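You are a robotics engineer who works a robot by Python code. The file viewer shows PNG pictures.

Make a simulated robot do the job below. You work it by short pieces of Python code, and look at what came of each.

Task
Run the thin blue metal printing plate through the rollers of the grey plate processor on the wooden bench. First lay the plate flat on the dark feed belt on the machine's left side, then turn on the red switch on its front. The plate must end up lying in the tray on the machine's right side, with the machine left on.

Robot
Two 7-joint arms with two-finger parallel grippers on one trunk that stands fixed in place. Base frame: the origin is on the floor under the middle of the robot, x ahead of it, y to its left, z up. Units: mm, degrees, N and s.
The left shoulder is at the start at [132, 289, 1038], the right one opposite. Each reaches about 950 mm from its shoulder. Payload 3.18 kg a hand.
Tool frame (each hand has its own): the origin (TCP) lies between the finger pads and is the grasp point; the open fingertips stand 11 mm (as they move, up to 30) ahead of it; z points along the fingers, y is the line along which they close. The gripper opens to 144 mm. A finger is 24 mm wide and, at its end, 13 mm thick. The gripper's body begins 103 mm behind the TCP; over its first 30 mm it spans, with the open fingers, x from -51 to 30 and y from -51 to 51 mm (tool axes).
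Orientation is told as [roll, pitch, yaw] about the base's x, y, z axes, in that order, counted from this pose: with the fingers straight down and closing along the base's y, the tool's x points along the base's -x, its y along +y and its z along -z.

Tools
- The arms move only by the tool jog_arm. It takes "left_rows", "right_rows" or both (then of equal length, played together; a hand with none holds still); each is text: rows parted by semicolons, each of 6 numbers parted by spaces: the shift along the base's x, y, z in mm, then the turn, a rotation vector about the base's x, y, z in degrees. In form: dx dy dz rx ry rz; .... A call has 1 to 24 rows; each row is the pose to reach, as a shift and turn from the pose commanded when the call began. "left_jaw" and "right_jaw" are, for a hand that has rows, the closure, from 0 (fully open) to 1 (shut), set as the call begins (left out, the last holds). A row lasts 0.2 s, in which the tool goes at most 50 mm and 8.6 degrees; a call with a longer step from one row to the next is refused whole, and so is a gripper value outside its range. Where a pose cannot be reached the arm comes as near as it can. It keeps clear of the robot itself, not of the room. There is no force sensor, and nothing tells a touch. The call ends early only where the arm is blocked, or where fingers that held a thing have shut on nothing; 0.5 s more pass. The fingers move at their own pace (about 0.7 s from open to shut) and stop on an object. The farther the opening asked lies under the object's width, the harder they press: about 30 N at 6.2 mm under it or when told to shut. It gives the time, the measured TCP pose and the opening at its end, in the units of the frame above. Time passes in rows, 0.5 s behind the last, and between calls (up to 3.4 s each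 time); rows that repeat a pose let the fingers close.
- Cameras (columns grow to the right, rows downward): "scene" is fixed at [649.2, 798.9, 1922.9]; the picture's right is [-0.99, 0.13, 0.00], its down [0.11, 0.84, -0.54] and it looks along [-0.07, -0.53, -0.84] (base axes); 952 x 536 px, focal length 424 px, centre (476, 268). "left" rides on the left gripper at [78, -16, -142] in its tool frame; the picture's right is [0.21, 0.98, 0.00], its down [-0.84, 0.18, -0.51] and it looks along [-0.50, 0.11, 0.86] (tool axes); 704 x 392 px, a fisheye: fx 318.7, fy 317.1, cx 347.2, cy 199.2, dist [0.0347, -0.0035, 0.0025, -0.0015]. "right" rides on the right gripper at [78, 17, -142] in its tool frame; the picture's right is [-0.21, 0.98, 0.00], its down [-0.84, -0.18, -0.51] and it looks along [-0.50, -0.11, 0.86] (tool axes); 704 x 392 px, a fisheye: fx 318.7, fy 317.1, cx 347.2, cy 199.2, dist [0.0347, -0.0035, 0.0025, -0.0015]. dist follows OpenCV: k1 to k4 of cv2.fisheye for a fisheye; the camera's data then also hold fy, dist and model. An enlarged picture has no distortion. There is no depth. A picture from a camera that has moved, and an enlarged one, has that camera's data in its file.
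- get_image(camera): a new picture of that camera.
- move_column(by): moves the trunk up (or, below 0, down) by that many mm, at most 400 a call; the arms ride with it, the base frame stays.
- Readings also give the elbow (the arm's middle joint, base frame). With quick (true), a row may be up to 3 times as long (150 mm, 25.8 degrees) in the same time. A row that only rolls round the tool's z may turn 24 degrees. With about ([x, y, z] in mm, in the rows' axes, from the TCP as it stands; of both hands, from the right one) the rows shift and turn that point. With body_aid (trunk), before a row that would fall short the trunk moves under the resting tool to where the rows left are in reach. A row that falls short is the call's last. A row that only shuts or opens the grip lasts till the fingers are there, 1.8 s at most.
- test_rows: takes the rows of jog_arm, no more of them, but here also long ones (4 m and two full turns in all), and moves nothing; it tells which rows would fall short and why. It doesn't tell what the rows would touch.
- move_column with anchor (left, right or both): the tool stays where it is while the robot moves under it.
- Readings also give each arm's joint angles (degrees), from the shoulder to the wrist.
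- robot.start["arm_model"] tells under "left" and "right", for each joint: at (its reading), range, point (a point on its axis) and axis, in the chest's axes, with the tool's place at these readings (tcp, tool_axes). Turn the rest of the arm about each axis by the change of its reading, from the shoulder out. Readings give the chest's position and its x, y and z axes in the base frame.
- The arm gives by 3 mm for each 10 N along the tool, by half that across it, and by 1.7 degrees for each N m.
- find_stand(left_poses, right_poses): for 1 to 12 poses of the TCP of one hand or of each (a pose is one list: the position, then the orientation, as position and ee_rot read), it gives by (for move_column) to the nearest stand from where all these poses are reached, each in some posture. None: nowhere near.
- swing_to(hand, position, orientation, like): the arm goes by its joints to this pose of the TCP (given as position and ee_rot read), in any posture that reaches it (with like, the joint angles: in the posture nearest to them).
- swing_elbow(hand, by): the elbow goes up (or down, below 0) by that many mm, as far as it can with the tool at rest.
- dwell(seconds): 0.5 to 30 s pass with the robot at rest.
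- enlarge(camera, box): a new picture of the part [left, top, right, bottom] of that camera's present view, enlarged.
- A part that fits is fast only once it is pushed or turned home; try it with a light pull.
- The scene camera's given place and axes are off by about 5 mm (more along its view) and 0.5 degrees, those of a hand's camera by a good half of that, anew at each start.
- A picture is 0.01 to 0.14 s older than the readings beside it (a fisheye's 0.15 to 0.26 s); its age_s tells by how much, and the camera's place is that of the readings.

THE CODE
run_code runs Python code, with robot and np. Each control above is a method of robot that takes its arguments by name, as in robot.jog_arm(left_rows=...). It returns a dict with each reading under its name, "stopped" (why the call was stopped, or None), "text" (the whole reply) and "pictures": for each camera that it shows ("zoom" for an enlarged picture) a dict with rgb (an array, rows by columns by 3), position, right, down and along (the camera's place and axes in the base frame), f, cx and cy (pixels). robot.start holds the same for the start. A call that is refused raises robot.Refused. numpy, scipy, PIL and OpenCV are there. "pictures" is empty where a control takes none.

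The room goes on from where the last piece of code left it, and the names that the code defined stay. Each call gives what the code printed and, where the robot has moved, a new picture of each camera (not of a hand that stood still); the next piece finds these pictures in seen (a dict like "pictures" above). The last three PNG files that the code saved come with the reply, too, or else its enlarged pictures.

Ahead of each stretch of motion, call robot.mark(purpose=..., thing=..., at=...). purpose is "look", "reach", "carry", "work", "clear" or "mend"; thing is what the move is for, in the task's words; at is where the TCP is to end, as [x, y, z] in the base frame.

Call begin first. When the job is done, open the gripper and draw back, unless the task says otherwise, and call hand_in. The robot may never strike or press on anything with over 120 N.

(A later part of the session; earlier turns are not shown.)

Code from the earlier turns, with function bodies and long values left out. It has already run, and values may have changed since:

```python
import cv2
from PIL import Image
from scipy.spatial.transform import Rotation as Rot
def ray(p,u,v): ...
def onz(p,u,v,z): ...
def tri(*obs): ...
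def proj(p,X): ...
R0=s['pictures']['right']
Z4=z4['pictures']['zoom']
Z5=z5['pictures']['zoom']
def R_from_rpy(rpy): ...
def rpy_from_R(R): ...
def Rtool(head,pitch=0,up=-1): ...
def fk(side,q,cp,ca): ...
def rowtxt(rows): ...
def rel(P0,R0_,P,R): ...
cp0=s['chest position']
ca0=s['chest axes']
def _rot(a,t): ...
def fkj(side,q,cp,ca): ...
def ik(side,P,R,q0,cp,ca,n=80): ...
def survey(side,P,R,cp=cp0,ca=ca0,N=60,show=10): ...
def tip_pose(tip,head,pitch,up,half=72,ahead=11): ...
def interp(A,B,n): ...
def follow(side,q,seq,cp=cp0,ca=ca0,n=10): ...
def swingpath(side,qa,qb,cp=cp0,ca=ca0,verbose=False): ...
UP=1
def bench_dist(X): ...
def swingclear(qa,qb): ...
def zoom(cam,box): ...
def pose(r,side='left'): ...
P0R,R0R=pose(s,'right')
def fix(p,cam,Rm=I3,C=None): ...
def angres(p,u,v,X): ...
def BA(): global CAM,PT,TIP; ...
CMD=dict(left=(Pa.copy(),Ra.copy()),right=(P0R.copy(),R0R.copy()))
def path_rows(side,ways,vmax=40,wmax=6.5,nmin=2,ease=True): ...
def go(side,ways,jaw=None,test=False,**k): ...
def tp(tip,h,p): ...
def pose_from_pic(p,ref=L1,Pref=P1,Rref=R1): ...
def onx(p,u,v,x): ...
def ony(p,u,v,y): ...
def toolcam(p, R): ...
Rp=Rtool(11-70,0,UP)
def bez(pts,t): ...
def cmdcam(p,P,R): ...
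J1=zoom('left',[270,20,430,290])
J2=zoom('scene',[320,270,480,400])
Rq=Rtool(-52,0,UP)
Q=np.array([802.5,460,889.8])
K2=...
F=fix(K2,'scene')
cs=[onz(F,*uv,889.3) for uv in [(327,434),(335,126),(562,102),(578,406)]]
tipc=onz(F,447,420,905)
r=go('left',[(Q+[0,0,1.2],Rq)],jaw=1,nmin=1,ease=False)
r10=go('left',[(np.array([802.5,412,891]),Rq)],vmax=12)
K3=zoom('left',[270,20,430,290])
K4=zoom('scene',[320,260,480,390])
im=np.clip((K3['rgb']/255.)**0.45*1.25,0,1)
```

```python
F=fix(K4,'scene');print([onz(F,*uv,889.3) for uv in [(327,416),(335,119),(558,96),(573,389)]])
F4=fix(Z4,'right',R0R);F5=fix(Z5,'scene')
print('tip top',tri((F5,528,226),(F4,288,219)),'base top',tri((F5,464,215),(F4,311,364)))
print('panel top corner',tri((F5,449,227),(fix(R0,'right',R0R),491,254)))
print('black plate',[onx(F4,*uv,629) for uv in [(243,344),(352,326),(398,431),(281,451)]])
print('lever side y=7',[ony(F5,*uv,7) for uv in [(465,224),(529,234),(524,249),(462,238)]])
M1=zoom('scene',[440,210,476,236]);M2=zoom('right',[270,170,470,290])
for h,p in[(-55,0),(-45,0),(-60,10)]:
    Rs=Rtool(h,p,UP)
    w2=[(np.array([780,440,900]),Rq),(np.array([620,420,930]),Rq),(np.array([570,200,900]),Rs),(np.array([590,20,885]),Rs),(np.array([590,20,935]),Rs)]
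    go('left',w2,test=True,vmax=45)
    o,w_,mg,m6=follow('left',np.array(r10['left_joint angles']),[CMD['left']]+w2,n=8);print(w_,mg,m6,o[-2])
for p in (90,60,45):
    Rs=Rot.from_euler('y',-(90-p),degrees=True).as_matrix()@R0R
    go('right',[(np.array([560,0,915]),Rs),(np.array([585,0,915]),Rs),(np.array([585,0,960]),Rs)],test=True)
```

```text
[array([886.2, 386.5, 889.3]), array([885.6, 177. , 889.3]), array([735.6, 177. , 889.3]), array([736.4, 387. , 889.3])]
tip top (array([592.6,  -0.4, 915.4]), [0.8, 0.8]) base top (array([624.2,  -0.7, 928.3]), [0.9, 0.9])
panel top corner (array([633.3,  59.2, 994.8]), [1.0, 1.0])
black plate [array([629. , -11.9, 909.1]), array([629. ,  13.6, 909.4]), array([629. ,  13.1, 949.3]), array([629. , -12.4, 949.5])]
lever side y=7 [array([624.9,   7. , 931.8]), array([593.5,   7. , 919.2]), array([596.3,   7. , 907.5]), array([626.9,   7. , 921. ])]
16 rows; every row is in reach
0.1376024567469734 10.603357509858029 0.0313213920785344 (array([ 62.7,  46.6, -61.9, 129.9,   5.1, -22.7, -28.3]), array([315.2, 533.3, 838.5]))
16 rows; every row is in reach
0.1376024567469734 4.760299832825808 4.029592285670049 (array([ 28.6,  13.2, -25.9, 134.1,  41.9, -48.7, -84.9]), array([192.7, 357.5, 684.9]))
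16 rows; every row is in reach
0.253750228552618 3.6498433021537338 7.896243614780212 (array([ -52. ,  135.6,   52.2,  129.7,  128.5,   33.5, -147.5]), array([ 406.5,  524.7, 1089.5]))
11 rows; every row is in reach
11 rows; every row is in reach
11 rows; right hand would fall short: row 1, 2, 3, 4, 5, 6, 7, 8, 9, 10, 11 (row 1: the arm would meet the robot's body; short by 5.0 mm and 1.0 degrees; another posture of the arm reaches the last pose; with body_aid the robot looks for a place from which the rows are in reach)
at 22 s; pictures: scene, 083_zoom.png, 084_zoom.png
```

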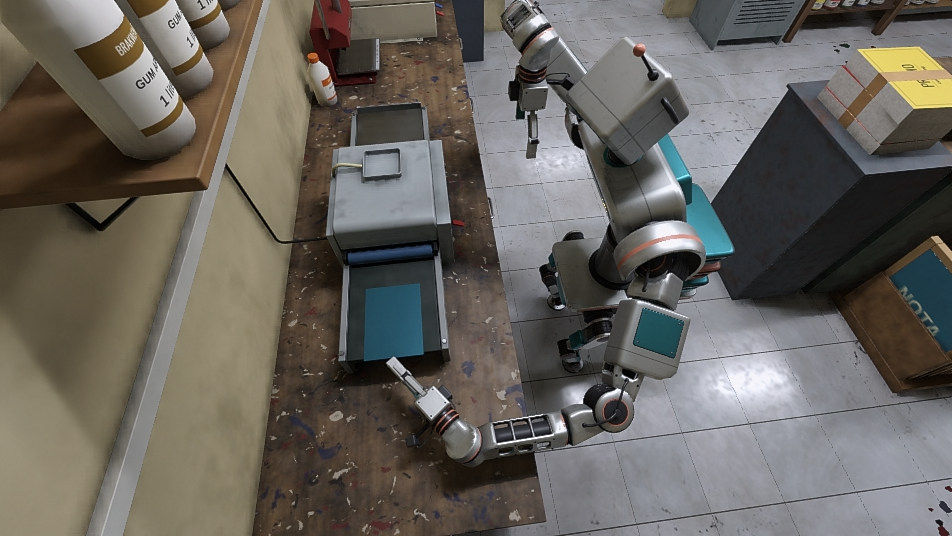

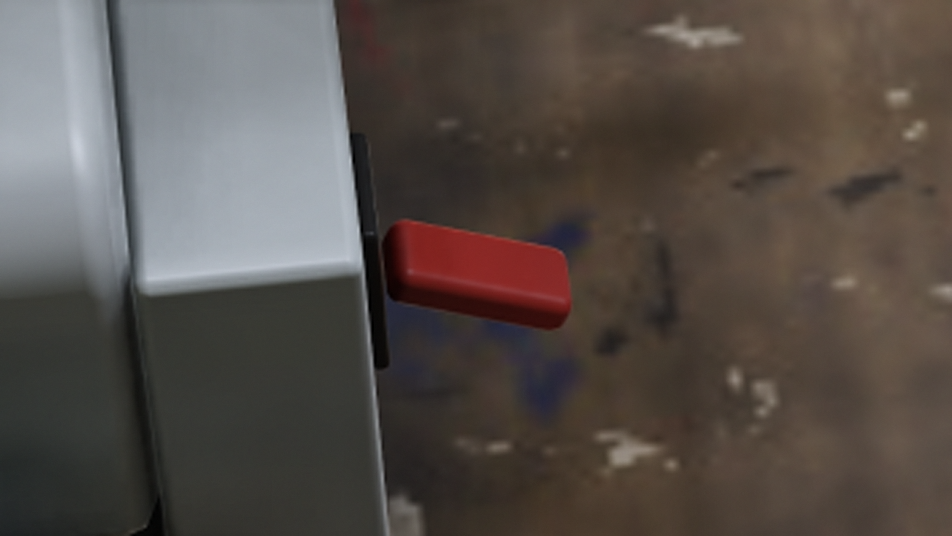

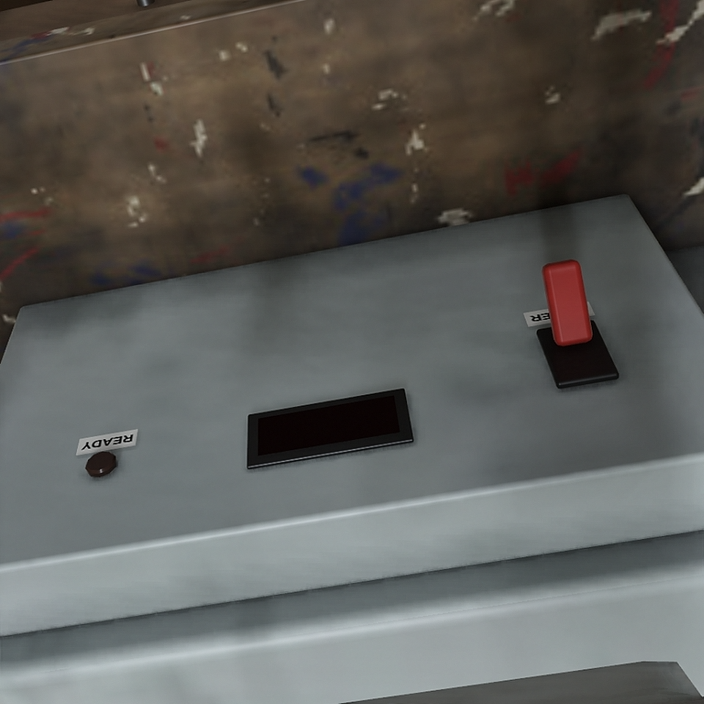

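```python
boxes=dict(bench=([489,-1500,760],[1100,787,799]),rail=([671,60,799],[690,382,901]),belt=([690,100,868],[950,382,890]),panel=([631,-260,799],[960,61,997]),hood=([668,-260,900],[950,64,1035]),roller=([672,60,890],[945,105,945]),lever=([591,-8,907],[627,8,934]))
def bd(X,b):return np.linalg.norm(np.maximum(0,np.maximum(np.array(b[0])-X,X-np.array(b[1]))))
sph=[((sx*12,sy*12,27),0) for sx in(-1,1) for sy in(-1,1)]+[((0,13,10),0),((0,0,-35),27),((0,0,-80),42),((-10,0,-130),65),((0,0,-170),55),((0,0,-251),55),((85,-16,-150),32)]
def check(side,ways,q):
    best={};qs=[]
    for P,R in ways:
        q,e,pts=ik(side,P,R,q,cp0,ca0,20);qs.append((q.copy(),pts[3],e))
        S=[(P+R@np.array(c),r_) for c,r_ in sph]+[(pts[3]*(1-t)+pts[5]*t,55) for t in np.linspace(0,1,6)]
        for k,b in boxes.items():best[k]=min(best.get(k,999),round(min(bd(X,b)-r_ for X,r_ in S),1))
    return best,qs
def swpose(z,h=-60,p=22,xy=(596,5)):
    R=Rtool(h,p,UP);return np.array([xy[0],xy[1],z])-R@np.array([0,12,19.5]),R
for h,p in[(-60,22),(-60,30),(-68,25)]:
    E=swpose(895,h,p)[0]
    ctrl=[[802.5,412,891,-52,0],[780,470,915,-52,2],[600,440,1000,-54,p*.7],[545,260,930,h,p],[E[0]-35,E[1]+50,E[2]+5,h,p],[*E,h,p]]
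    ways=[]
    for t in np.linspace(0,1,61)[1:]:
        v=bez(ctrl,t);ways.append((v[:3],Rtool(v[3],v[4],UP)))
    b,qs=check('left',ways,np.array(r10['left_joint angles']));print(h,p,E,b)
    for (P,R),(q,el,e) in list(zip(ways,qs))[5::6]:print('  ',P,q.round(),el.round(),round(e,1))
    go('left',ways+[swpose(932,h,p)],test=True,vmax=42)
```

```text
-60 22 [584.7  24.6 891.2] {'bench': 29.6, 'rail': 22.1, 'belt': 6.0, 'panel': 21.1, 'hood': 58.7, 'roller': 76.8, 'lever': 8.7}
   [778.2 431.7 907.1] [ 68.  60. -38.  69. -44.  63. -13.] [289. 595. 916.] 0.1
   [736.9 431.4 925.2] [ 64.  69. -37.  80. -41.  59.  -8.] [249. 620. 941.] 0.3
   [690.1 410.9 938.6] [ 59.  78. -36.  93. -37.  52.  -3.] [208. 640. 977.] 0.3
   [645.7 371.8 944.3] [ 56.  86. -36. 106. -34.  44.   2.] [ 178.  650. 1015.] 0.2
   [608.9 317.5 941.8] [ 56.  89. -36. 118. -38.  35.  13.] [ 167.  652. 1033.] 0.0
   [582.7 252.8 932.8] [ 59.  86. -38. 128. -61.  30.  39.] [ 181.  649. 1014.] 0.0
   [567.9 183.8 920. ] [ 67.  76. -45. 134. -95.  32.  70.] [223. 636. 976.] 0.0
   [564.3 117.5 906.9] [  71.   64.  -50.  137. -121.   40.   89.] [280. 604. 930.] 0.0
   [570.5  61.7 896.5] [  73.   53.  -53.  135. -136.   48.   95.] [328. 562. 895.] 0.1
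   [584.7  24.6 891.2] [  75.   45.  -56.  132. -142.   52.   97.] [358. 527. 879.] 0.1
16 rows; every row is in reach
-60 30 [584.6  24.8 894.4] {'bench': 29.6, 'rail': 21.0, 'belt': 6.0, 'panel': 21.4, 'hood': 59.0, 'roller': 76.0, 'lever': 7.4}
   [778.2 431.7 907.1] [ 68.  61. -38.  70. -44.  63. -12.] [289. 595. 917.] 0.1
   [736.9 431.4 925.2] [ 65.  69. -38.  81. -43.  59.  -6.] [249. 622. 946.] 0.2
   [690.1 410.9 938.7] [ 63.  79. -38.  94. -42.  53.   1.] [210. 641. 984.] 0.2
   [645.7 371.8 944.6] [ 62.  86. -39. 106. -44.  46.  11.] [ 181.  649. 1018.] 0.2
   [608.9 317.5 942.4] [ 64.  88. -40. 118. -55.  41.  27.] [ 173.  651. 1029.] 0.0
   [582.6 252.9 933.9] [ 68.  83. -42. 128. -77.  40.  51.] [ 194.  647. 1011.] 0.0
   [567.9 183.9 921.7] [  74.   74.  -46.  134. -102.   46.   74.] [243. 630. 976.] 0.0
   [564.2 117.7 909.2] [  78.   61.  -51.  136. -121.   54.   87.] [305. 596. 942.] 0.3
   [570.4  61.9 899.5] [  81.   51.  -56.  134. -133.   60.   94.] [355. 553. 920.] 0.1
   [584.6  24.8 894.4] [  83.   43.  -59.  130. -139.   63.   95.] [385. 519. 909.] 0.1
16 rows; every row is in reach
-68 25 [587.5  26.1 892.4] {'bench': 29.6, 'rail': 21.6, 'belt': 6.0, 'panel': 21.3, 'hood': 58.9, 'roller': 69.5, 'lever': 8.4}
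   [778.2 431.7 907.1] [ 68.  60. -38.  69. -44.  63. -13.] [289. 595. 916.] 0.1
   [737.  431.4 925.2] [ 65.  69. -38.  80. -42.  60.  -7.] [251. 620. 943.] 0.2
   [690.2 411.  938.6] [ 61.  77. -37.  92. -40.  55.  -2.] [213. 639. 977.] 0.2
   [646.  371.9 944.4] [ 60.  84. -38. 104. -40.  50.   4.] [ 186.  648. 1009.] 0.1
   [609.4 317.8 942. ] [ 61.  86. -39. 115. -46.  44.  14.] [ 179.  650. 1020.] 0.3
   [583.6 253.3 933.2] [ 65.  82. -41. 123. -61.  41.  32.] [ 196.  646. 1003.] 0.0
   [569.4 184.6 920.7] [ 72.  74. -47. 129. -82.  41.  53.] [238. 632. 974.] 0.0
   [566.4 118.6 907.8] [  77.   64.  -53.  131. -102.   43.   69.] [292. 603. 945.] 0.2
   [573.1  63.1 897.6] [  80.   54.  -58.  129. -115.   46.   79.] [339. 566. 923.] 0.1
   [587.5  26.1 892.4] [  82.   47.  -60.  126. -122.   48.   82.] [370. 535. 911.] 0.1
16 rows; every row is in reach
at 22 s; pictures: scene
```

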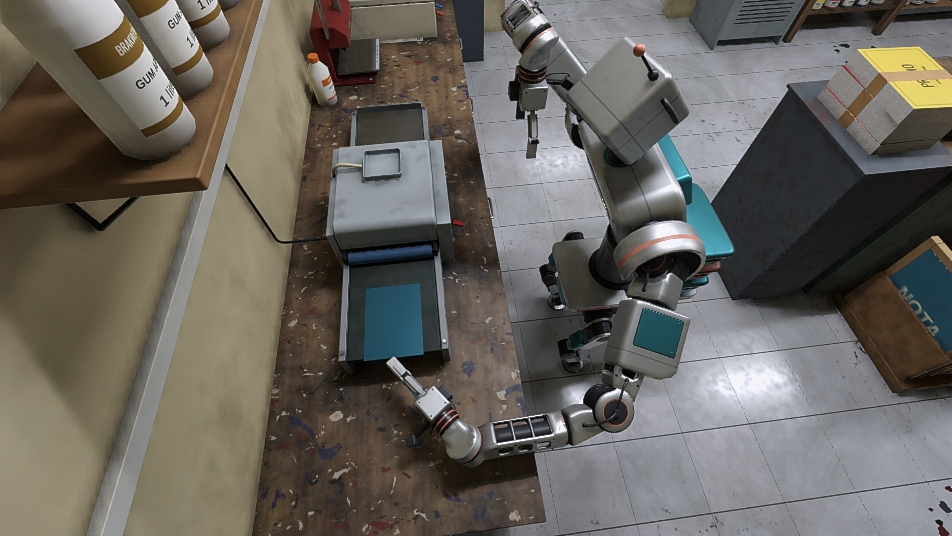

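```python
h,p=-65,22
E=swpose(895,h,p)[0]
ctrl=[[802.5,412,891,-52,0],[784,475,912,-52,2],[595,445,1005,-55,p*.7],[545,260,935,h,p],[E[0]-32,E[1]+50,E[2]+5,h,p],[*E,h,p]]
ways=[]
for t in np.linspace(0,1,61)[1:]:
    v=bez(ctrl,t);ways.append((v[:3],Rtool(v[3],v[4],UP)))
b,qs=check('left',ways,np.array(r10['left_joint angles']));print(b,qs[-1])
robot.mark(purpose='reach',thing='red switch',at=[float(v) for v in E.round()])
r11=go('left',ways,vmax=40)
N1=zoom('left',[290,90,430,230]);N2=zoom('scene',[410,185,530,275])
```

```text
{'bench': 29.4, 'rail': 23.6, 'belt': 6.4, 'panel': 21.2, 'hood': 58.7, 'roller': 72.4, 'lever': 8.8} (array([  78. ,   47.1,  -58.9,  128.3, -129.2,   45.9,   88.9]), array([360.4, 535.9, 896.5]), 0.04840810056971458)
16 rows; stopped: None | cmd [586.5  25.5 891.2] [  68.    0. -155.]
{'time_s': 25.5, 'left_position': [584.5, 24.4, 892.6], 'left_ee_rot': [68.0, 0.2, -155.1], 'left_width': 0.1, 'left_joint angles': [78.8, 46.9, -59.5, 128.4, -129.5, 45.9, 89.5], 'left_elbow': [363.9, 538.2, 897.8], 'chest position': [113.7, -0.6, 1046.7]}
at 25 s; pictures: scene, left, 098_zoom.png, 099_zoom.png
```

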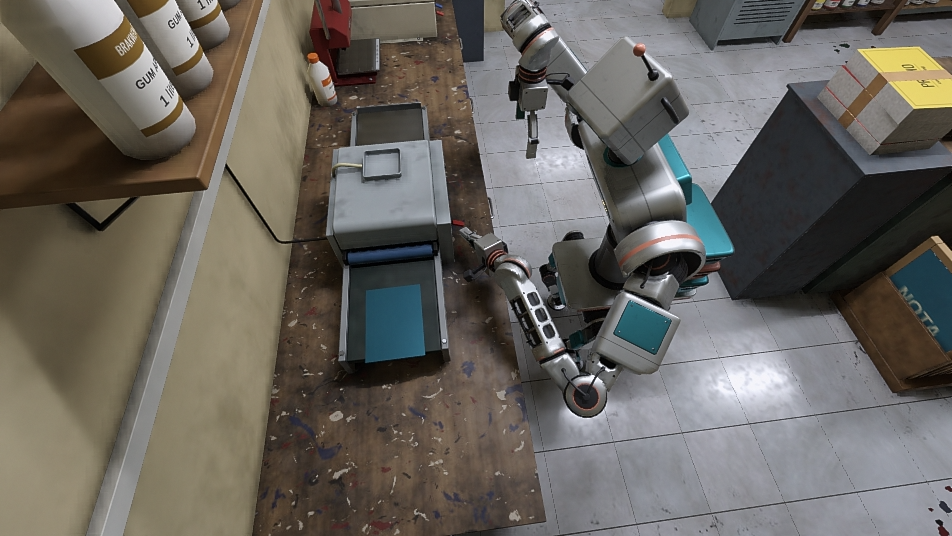

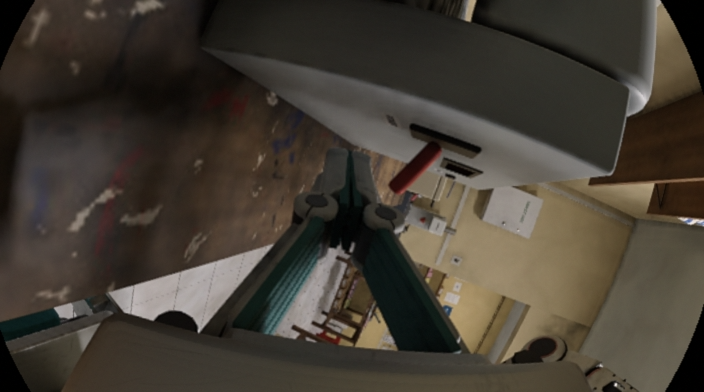

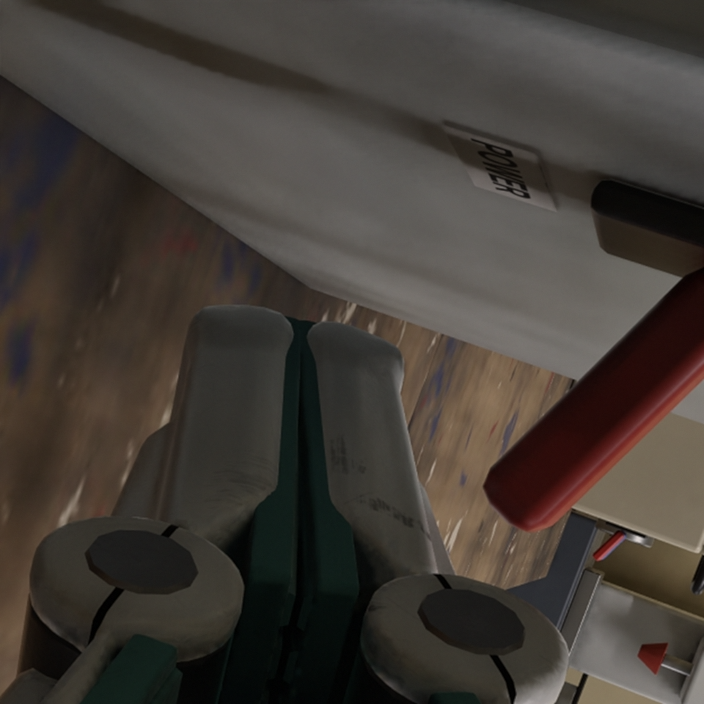

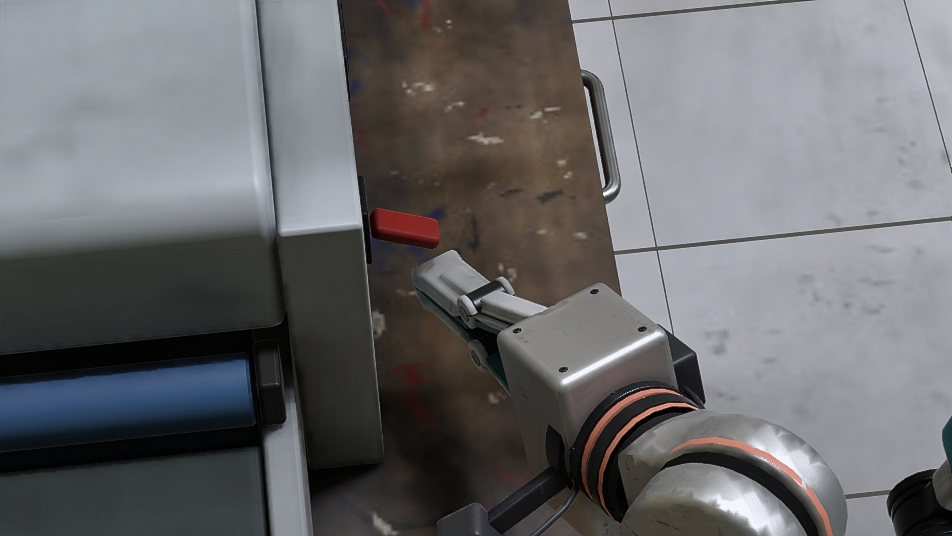

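```python
O1=zoom('scene',[320,260,480,390]);O2=zoom('left',[350,90,500,240])
Pc,Rc=CMD['left'];Fc=cmdcam(N1,Pc,Rc)
print('lever tip low/high',ony(Fc,484,487,7),ony(Fc,535,533,7))
print('finger top corner',Pc+Rc@np.array([12,12,27]),proj(Fc,Pc+Rc@np.array([12,12,27])),proj(fix(N2,'scene'),[Pc+Rc@np.array([a,12,27]) for a in(12,-12)]))
Fl=cmdcam(seen['left'],Pc,Rc);print('pivot',ony(Fl,437,146,7),'plate',ony(Fl,411,127,13),ony(Fl,480,153,13))
```

```text
lever tip low/high [597.    7.  908.3] [594.2   7.  915.5]
finger top corner [609.8   3.8 892.2] [[398.7 339.1]] [[408.3 265. ]
 [448.8 245.3]]
pivot [626.5   7.  925.6] plate [630.5  13.  909.4] [630.   13.  948.2]
at 25 s; pictures: 101_zoom.png, 102_zoom.png
```

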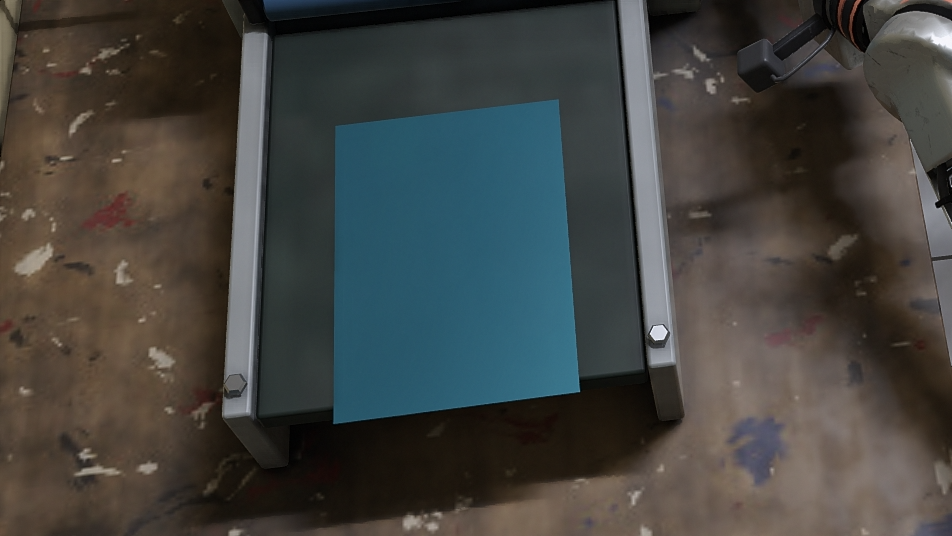

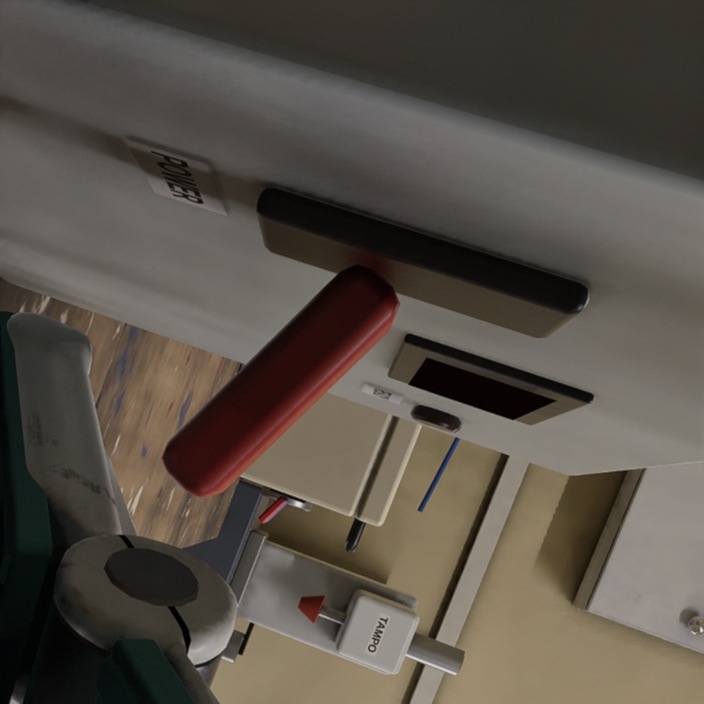

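```python
F=fix(O1,'scene');print([onz(F,*uv,889.3) for uv in [(333,424),(335,126),(559,99),(580,392)]])
T=Pc+[-2,0,40]
robot.mark(purpose='work',thing='red switch',at=[float(v) for v in T.round()])
r12=go('left',[(T,Rc)],vmax=11)
O3=zoom('left',[290,90,450,250]);O4=zoom('right',[270,170,470,290]);O5=zoom('scene',[300,90,560,390])
```

```text
[array([882.4, 392. , 889.3]), array([885.4, 182.5, 889.3]), array([735. , 179.4, 889.3]), array([732.2, 389.4, 889.3])]
5 rows; stopped: None | cmd [584.5  25.5 931.2] [  68.    0. -155.]
{'time_s': 27.1, 'left_position': [584.1, 24.4, 930.6], 'left_ee_rot': [68.0, 0.2, -155.1], 'left_width': 0.1, 'left_joint angles': [82.8, 46.5, -57.1, 129.1, -127.1, 50.2, 89.9], 'left_elbow': [374.9, 533.1, 914.2], 'chest position': [113.7, -0.6, 1046.6]}
at 28 s; pictures: scene, left, 105_zoom.png, 106_zoom.png, 107_zoom.png
```

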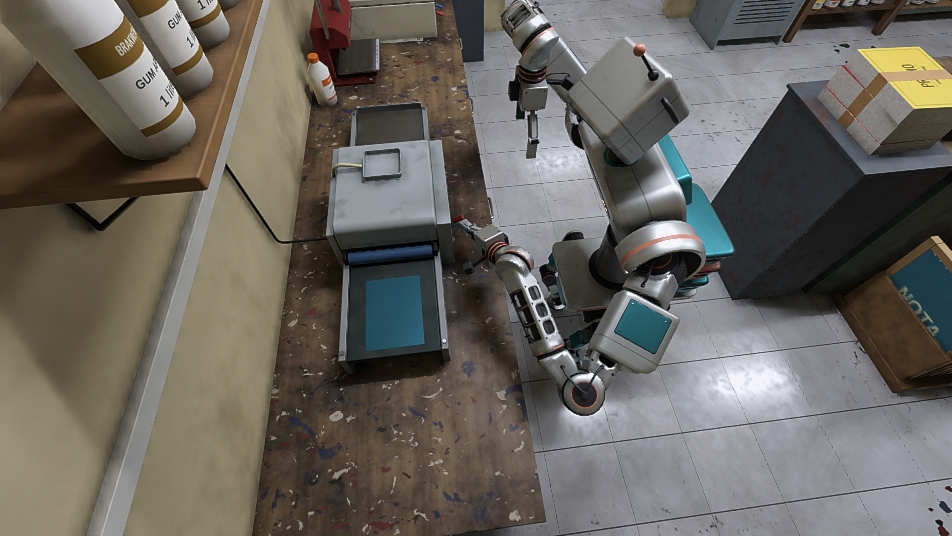

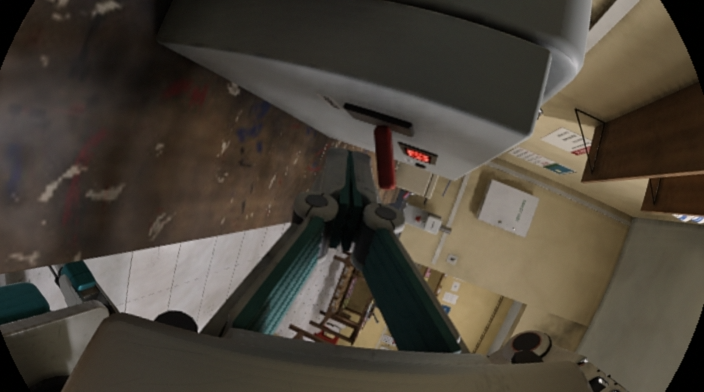

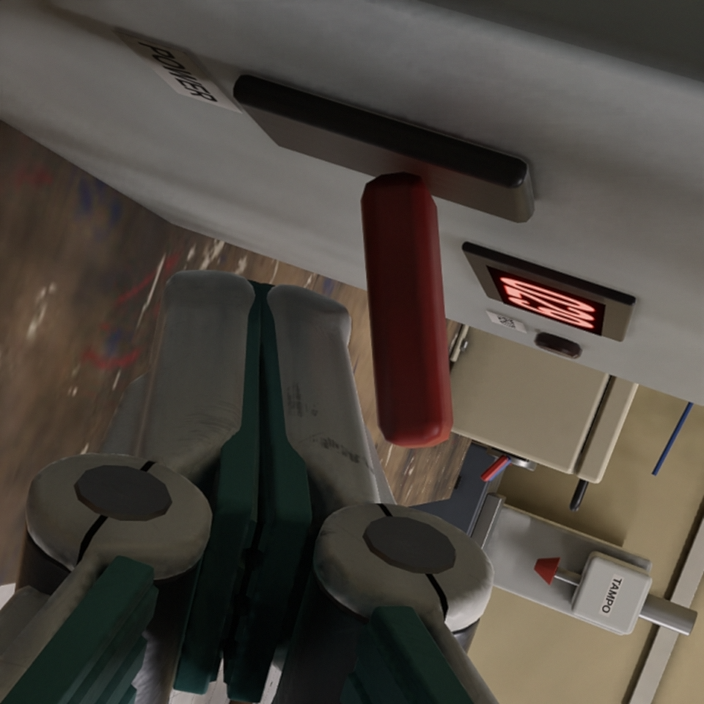

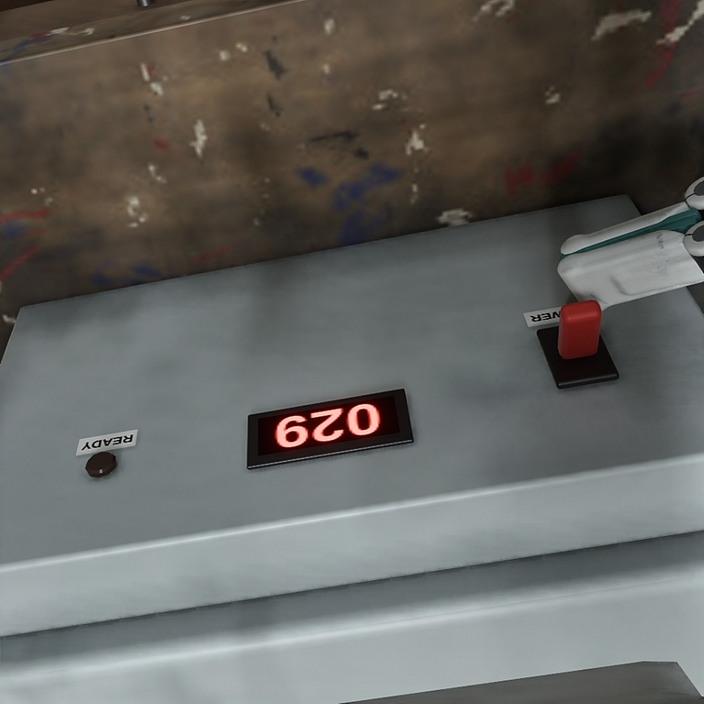

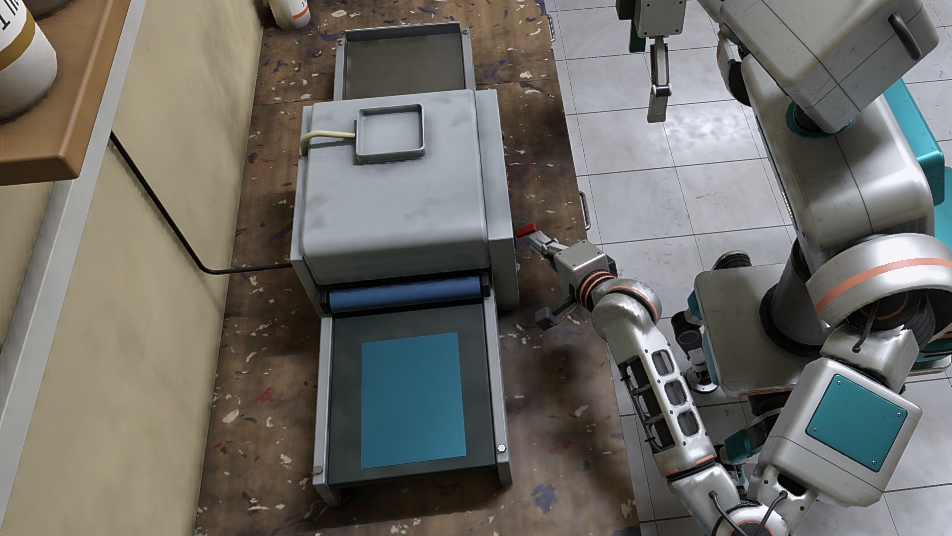

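```python
robot.mark(purpose='clear',thing='red switch',at=[525,140,965])
r=go('left',[(np.array([562,62,932.]),Rtool(-67,22,UP))],vmax=25,ease=False)
r=go('left',[(np.array([525,140,965.]),Rtool(-76,22,UP))],jaw=0,vmax=35,ease=False)
r=robot.dwell(seconds=5);print(r['time_s'])
O4=zoom('right',[270,170,470,290]);O5=zoom('scene',[300,90,560,390])
```

```text
2 rows; stopped: None | cmd [562.  62. 932.] [  68.    0. -157.]
{'time_s': 28.7, 'left_position': [562.6, 62.3, 932.7], 'left_ee_rot': [67.9, 0.3, -156.9], 'left_width': 0.1, 'left_joint angles': [81.8, 54.8, -55.6, 132.7, -116.7, 46.0, 84.3], 'left_elbow': [337.6, 570.9, 930.6], 'chest position': [114.0, -0.7, 1046.3]}
3 rows; stopped: None | cmd [525. 140. 965.] [  68.    0. -166.]
{'time_s': 30.1, 'left_position': [525.5, 140.7, 965.3], 'left_ee_rot': [68.2, 0.2, -165.9], 'left_width': 144.2, 'left_joint angles': [77.6, 69.3, -45.2, 131.6, -78.4, 48.7, 49.5], 'left_elbow': [266.8, 621.3, 970.6], 'chest position': [114.2, -0.5, 1046.2]}
35.2
at 36 s; pictures: scene, left, 114_zoom.png, 115_zoom.png
```

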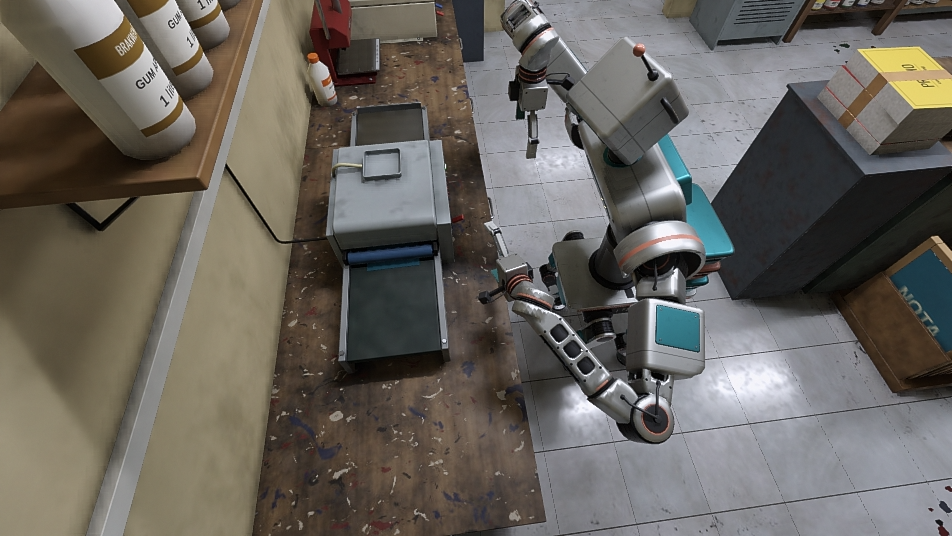

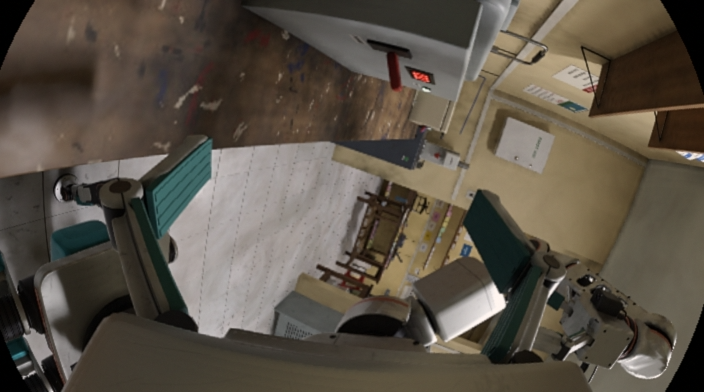

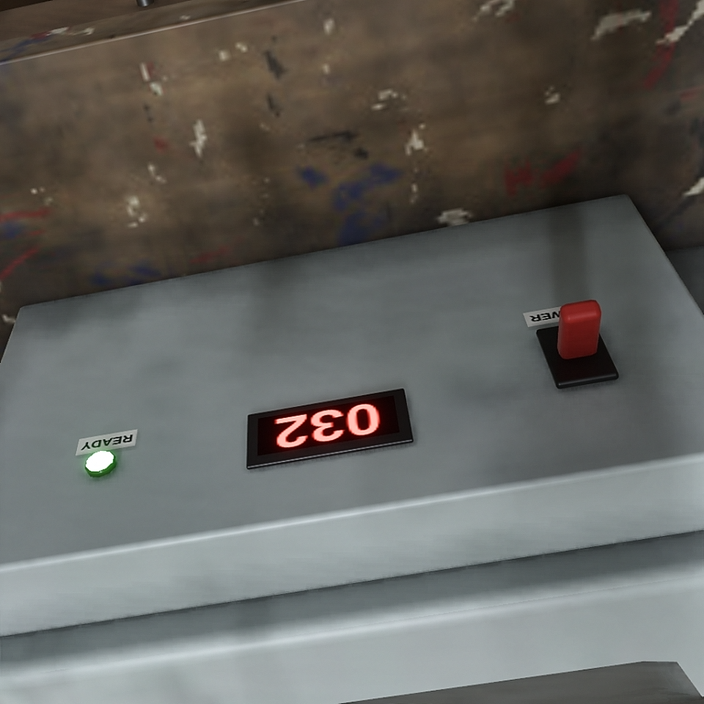

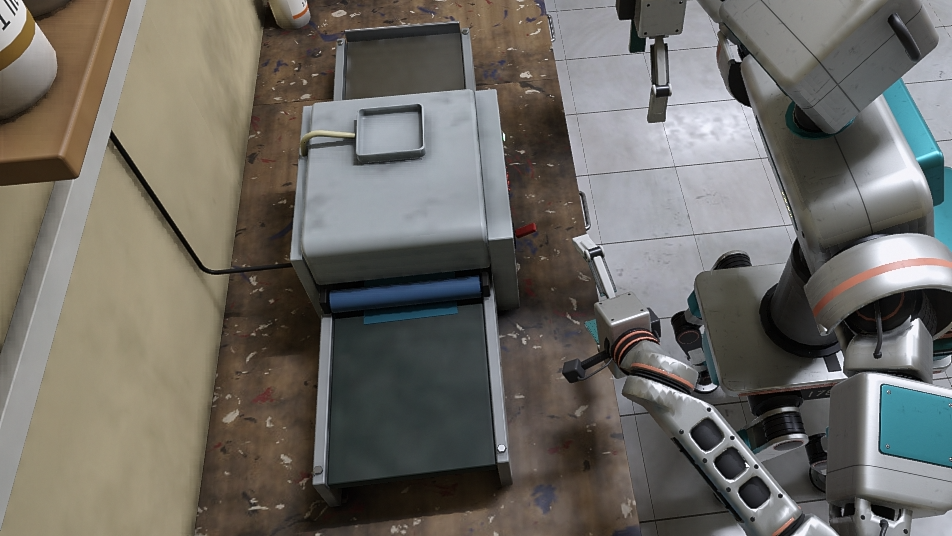

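```python
r=robot.dwell(seconds=17);print(r['time_s'])
O5=zoom('scene',[320,85,470,175]);O4=zoom('right',[150,180,480,380])
```

```text
56.2
at 56 s; pictures: scene, 118_zoom.png, 119_zoom.png
```

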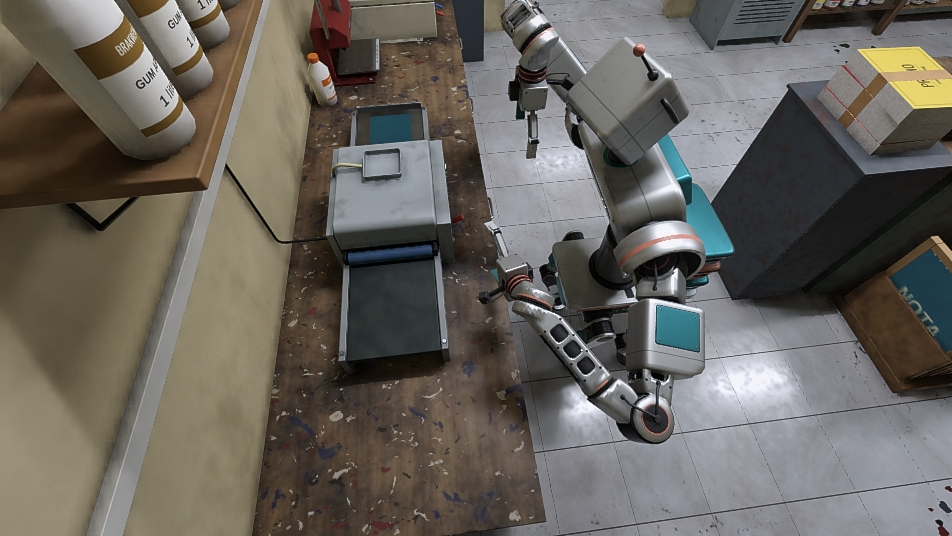

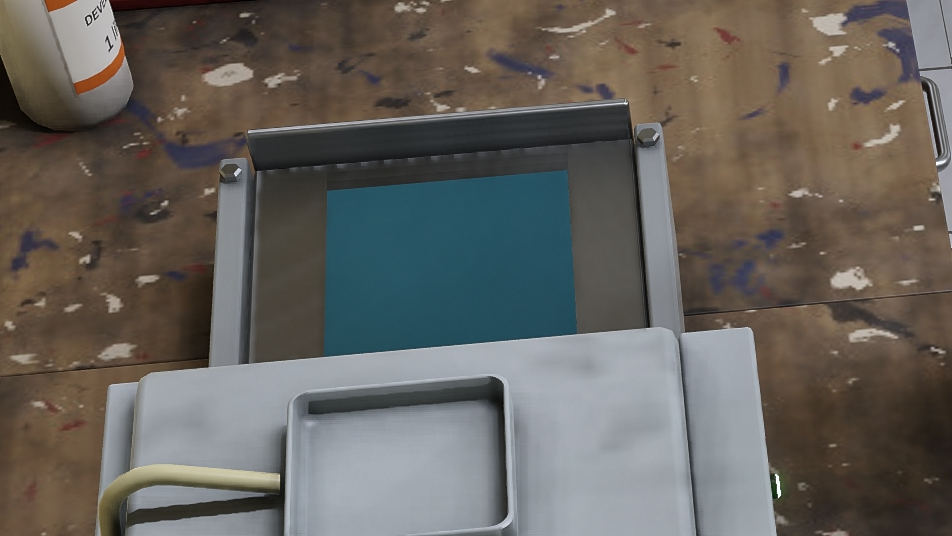

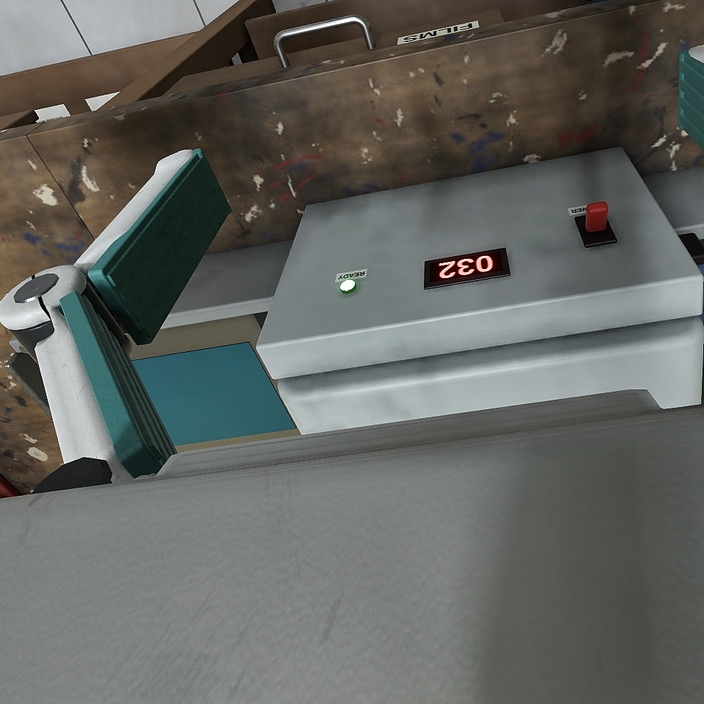

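```python
r=robot.dwell(seconds=1.5);print(r['time_s'])
O6=zoom('scene',[320,85,470,175]);O7=zoom('right',[175,255,295,375])
d=np.abs(cv2.GaussianBlur(O6['rgb'],(5,5),0).astype(int)-cv2.GaussianBlur(O5['rgb'],(5,5),0)).max(2);print((d[120:360,260:630]>20).sum())
```

```text
60.0
0
at 60 s; pictures: scene, 122_zoom.png, 123_zoom.png
```

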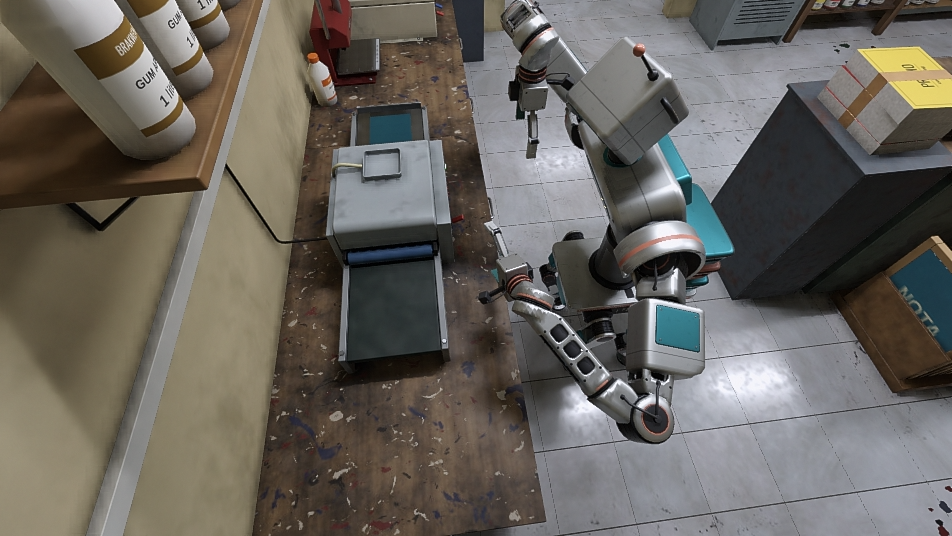

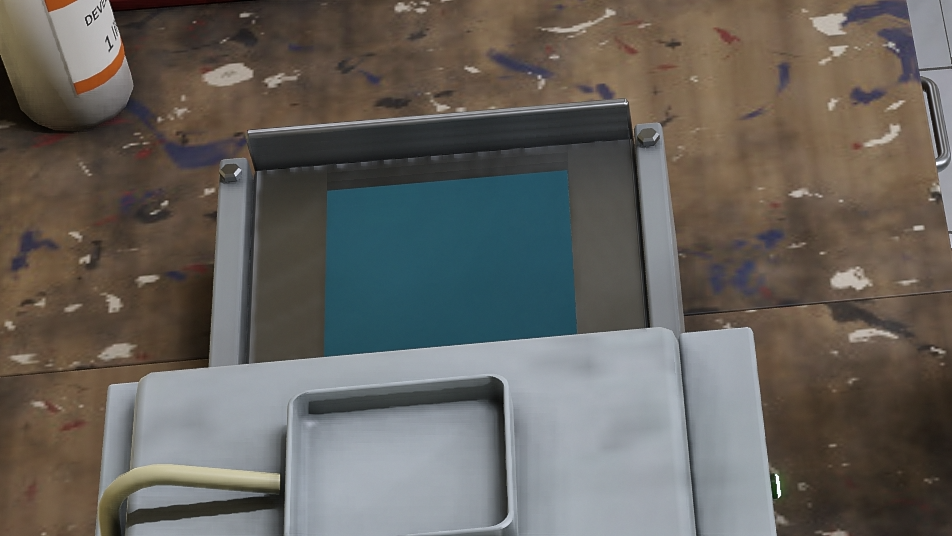

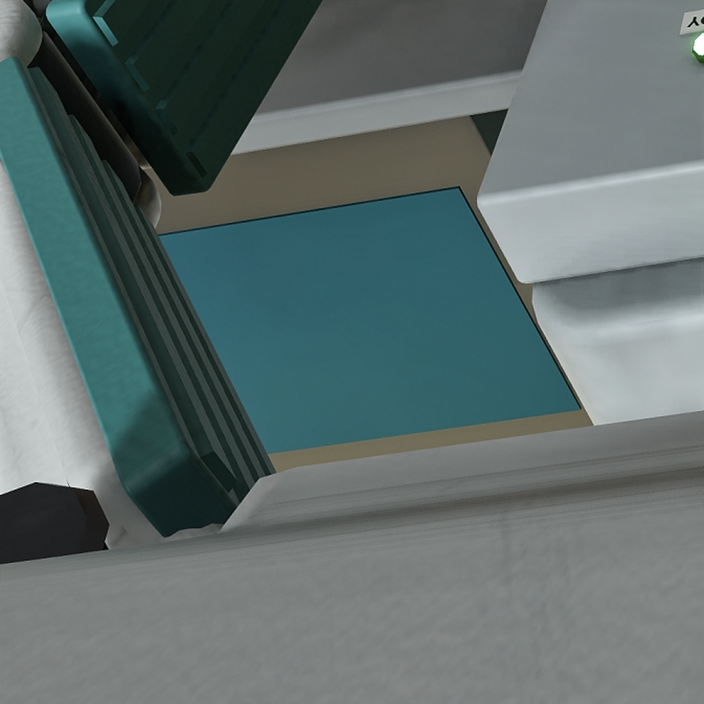

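Request:
hand_in()

```text
Handed in.
```

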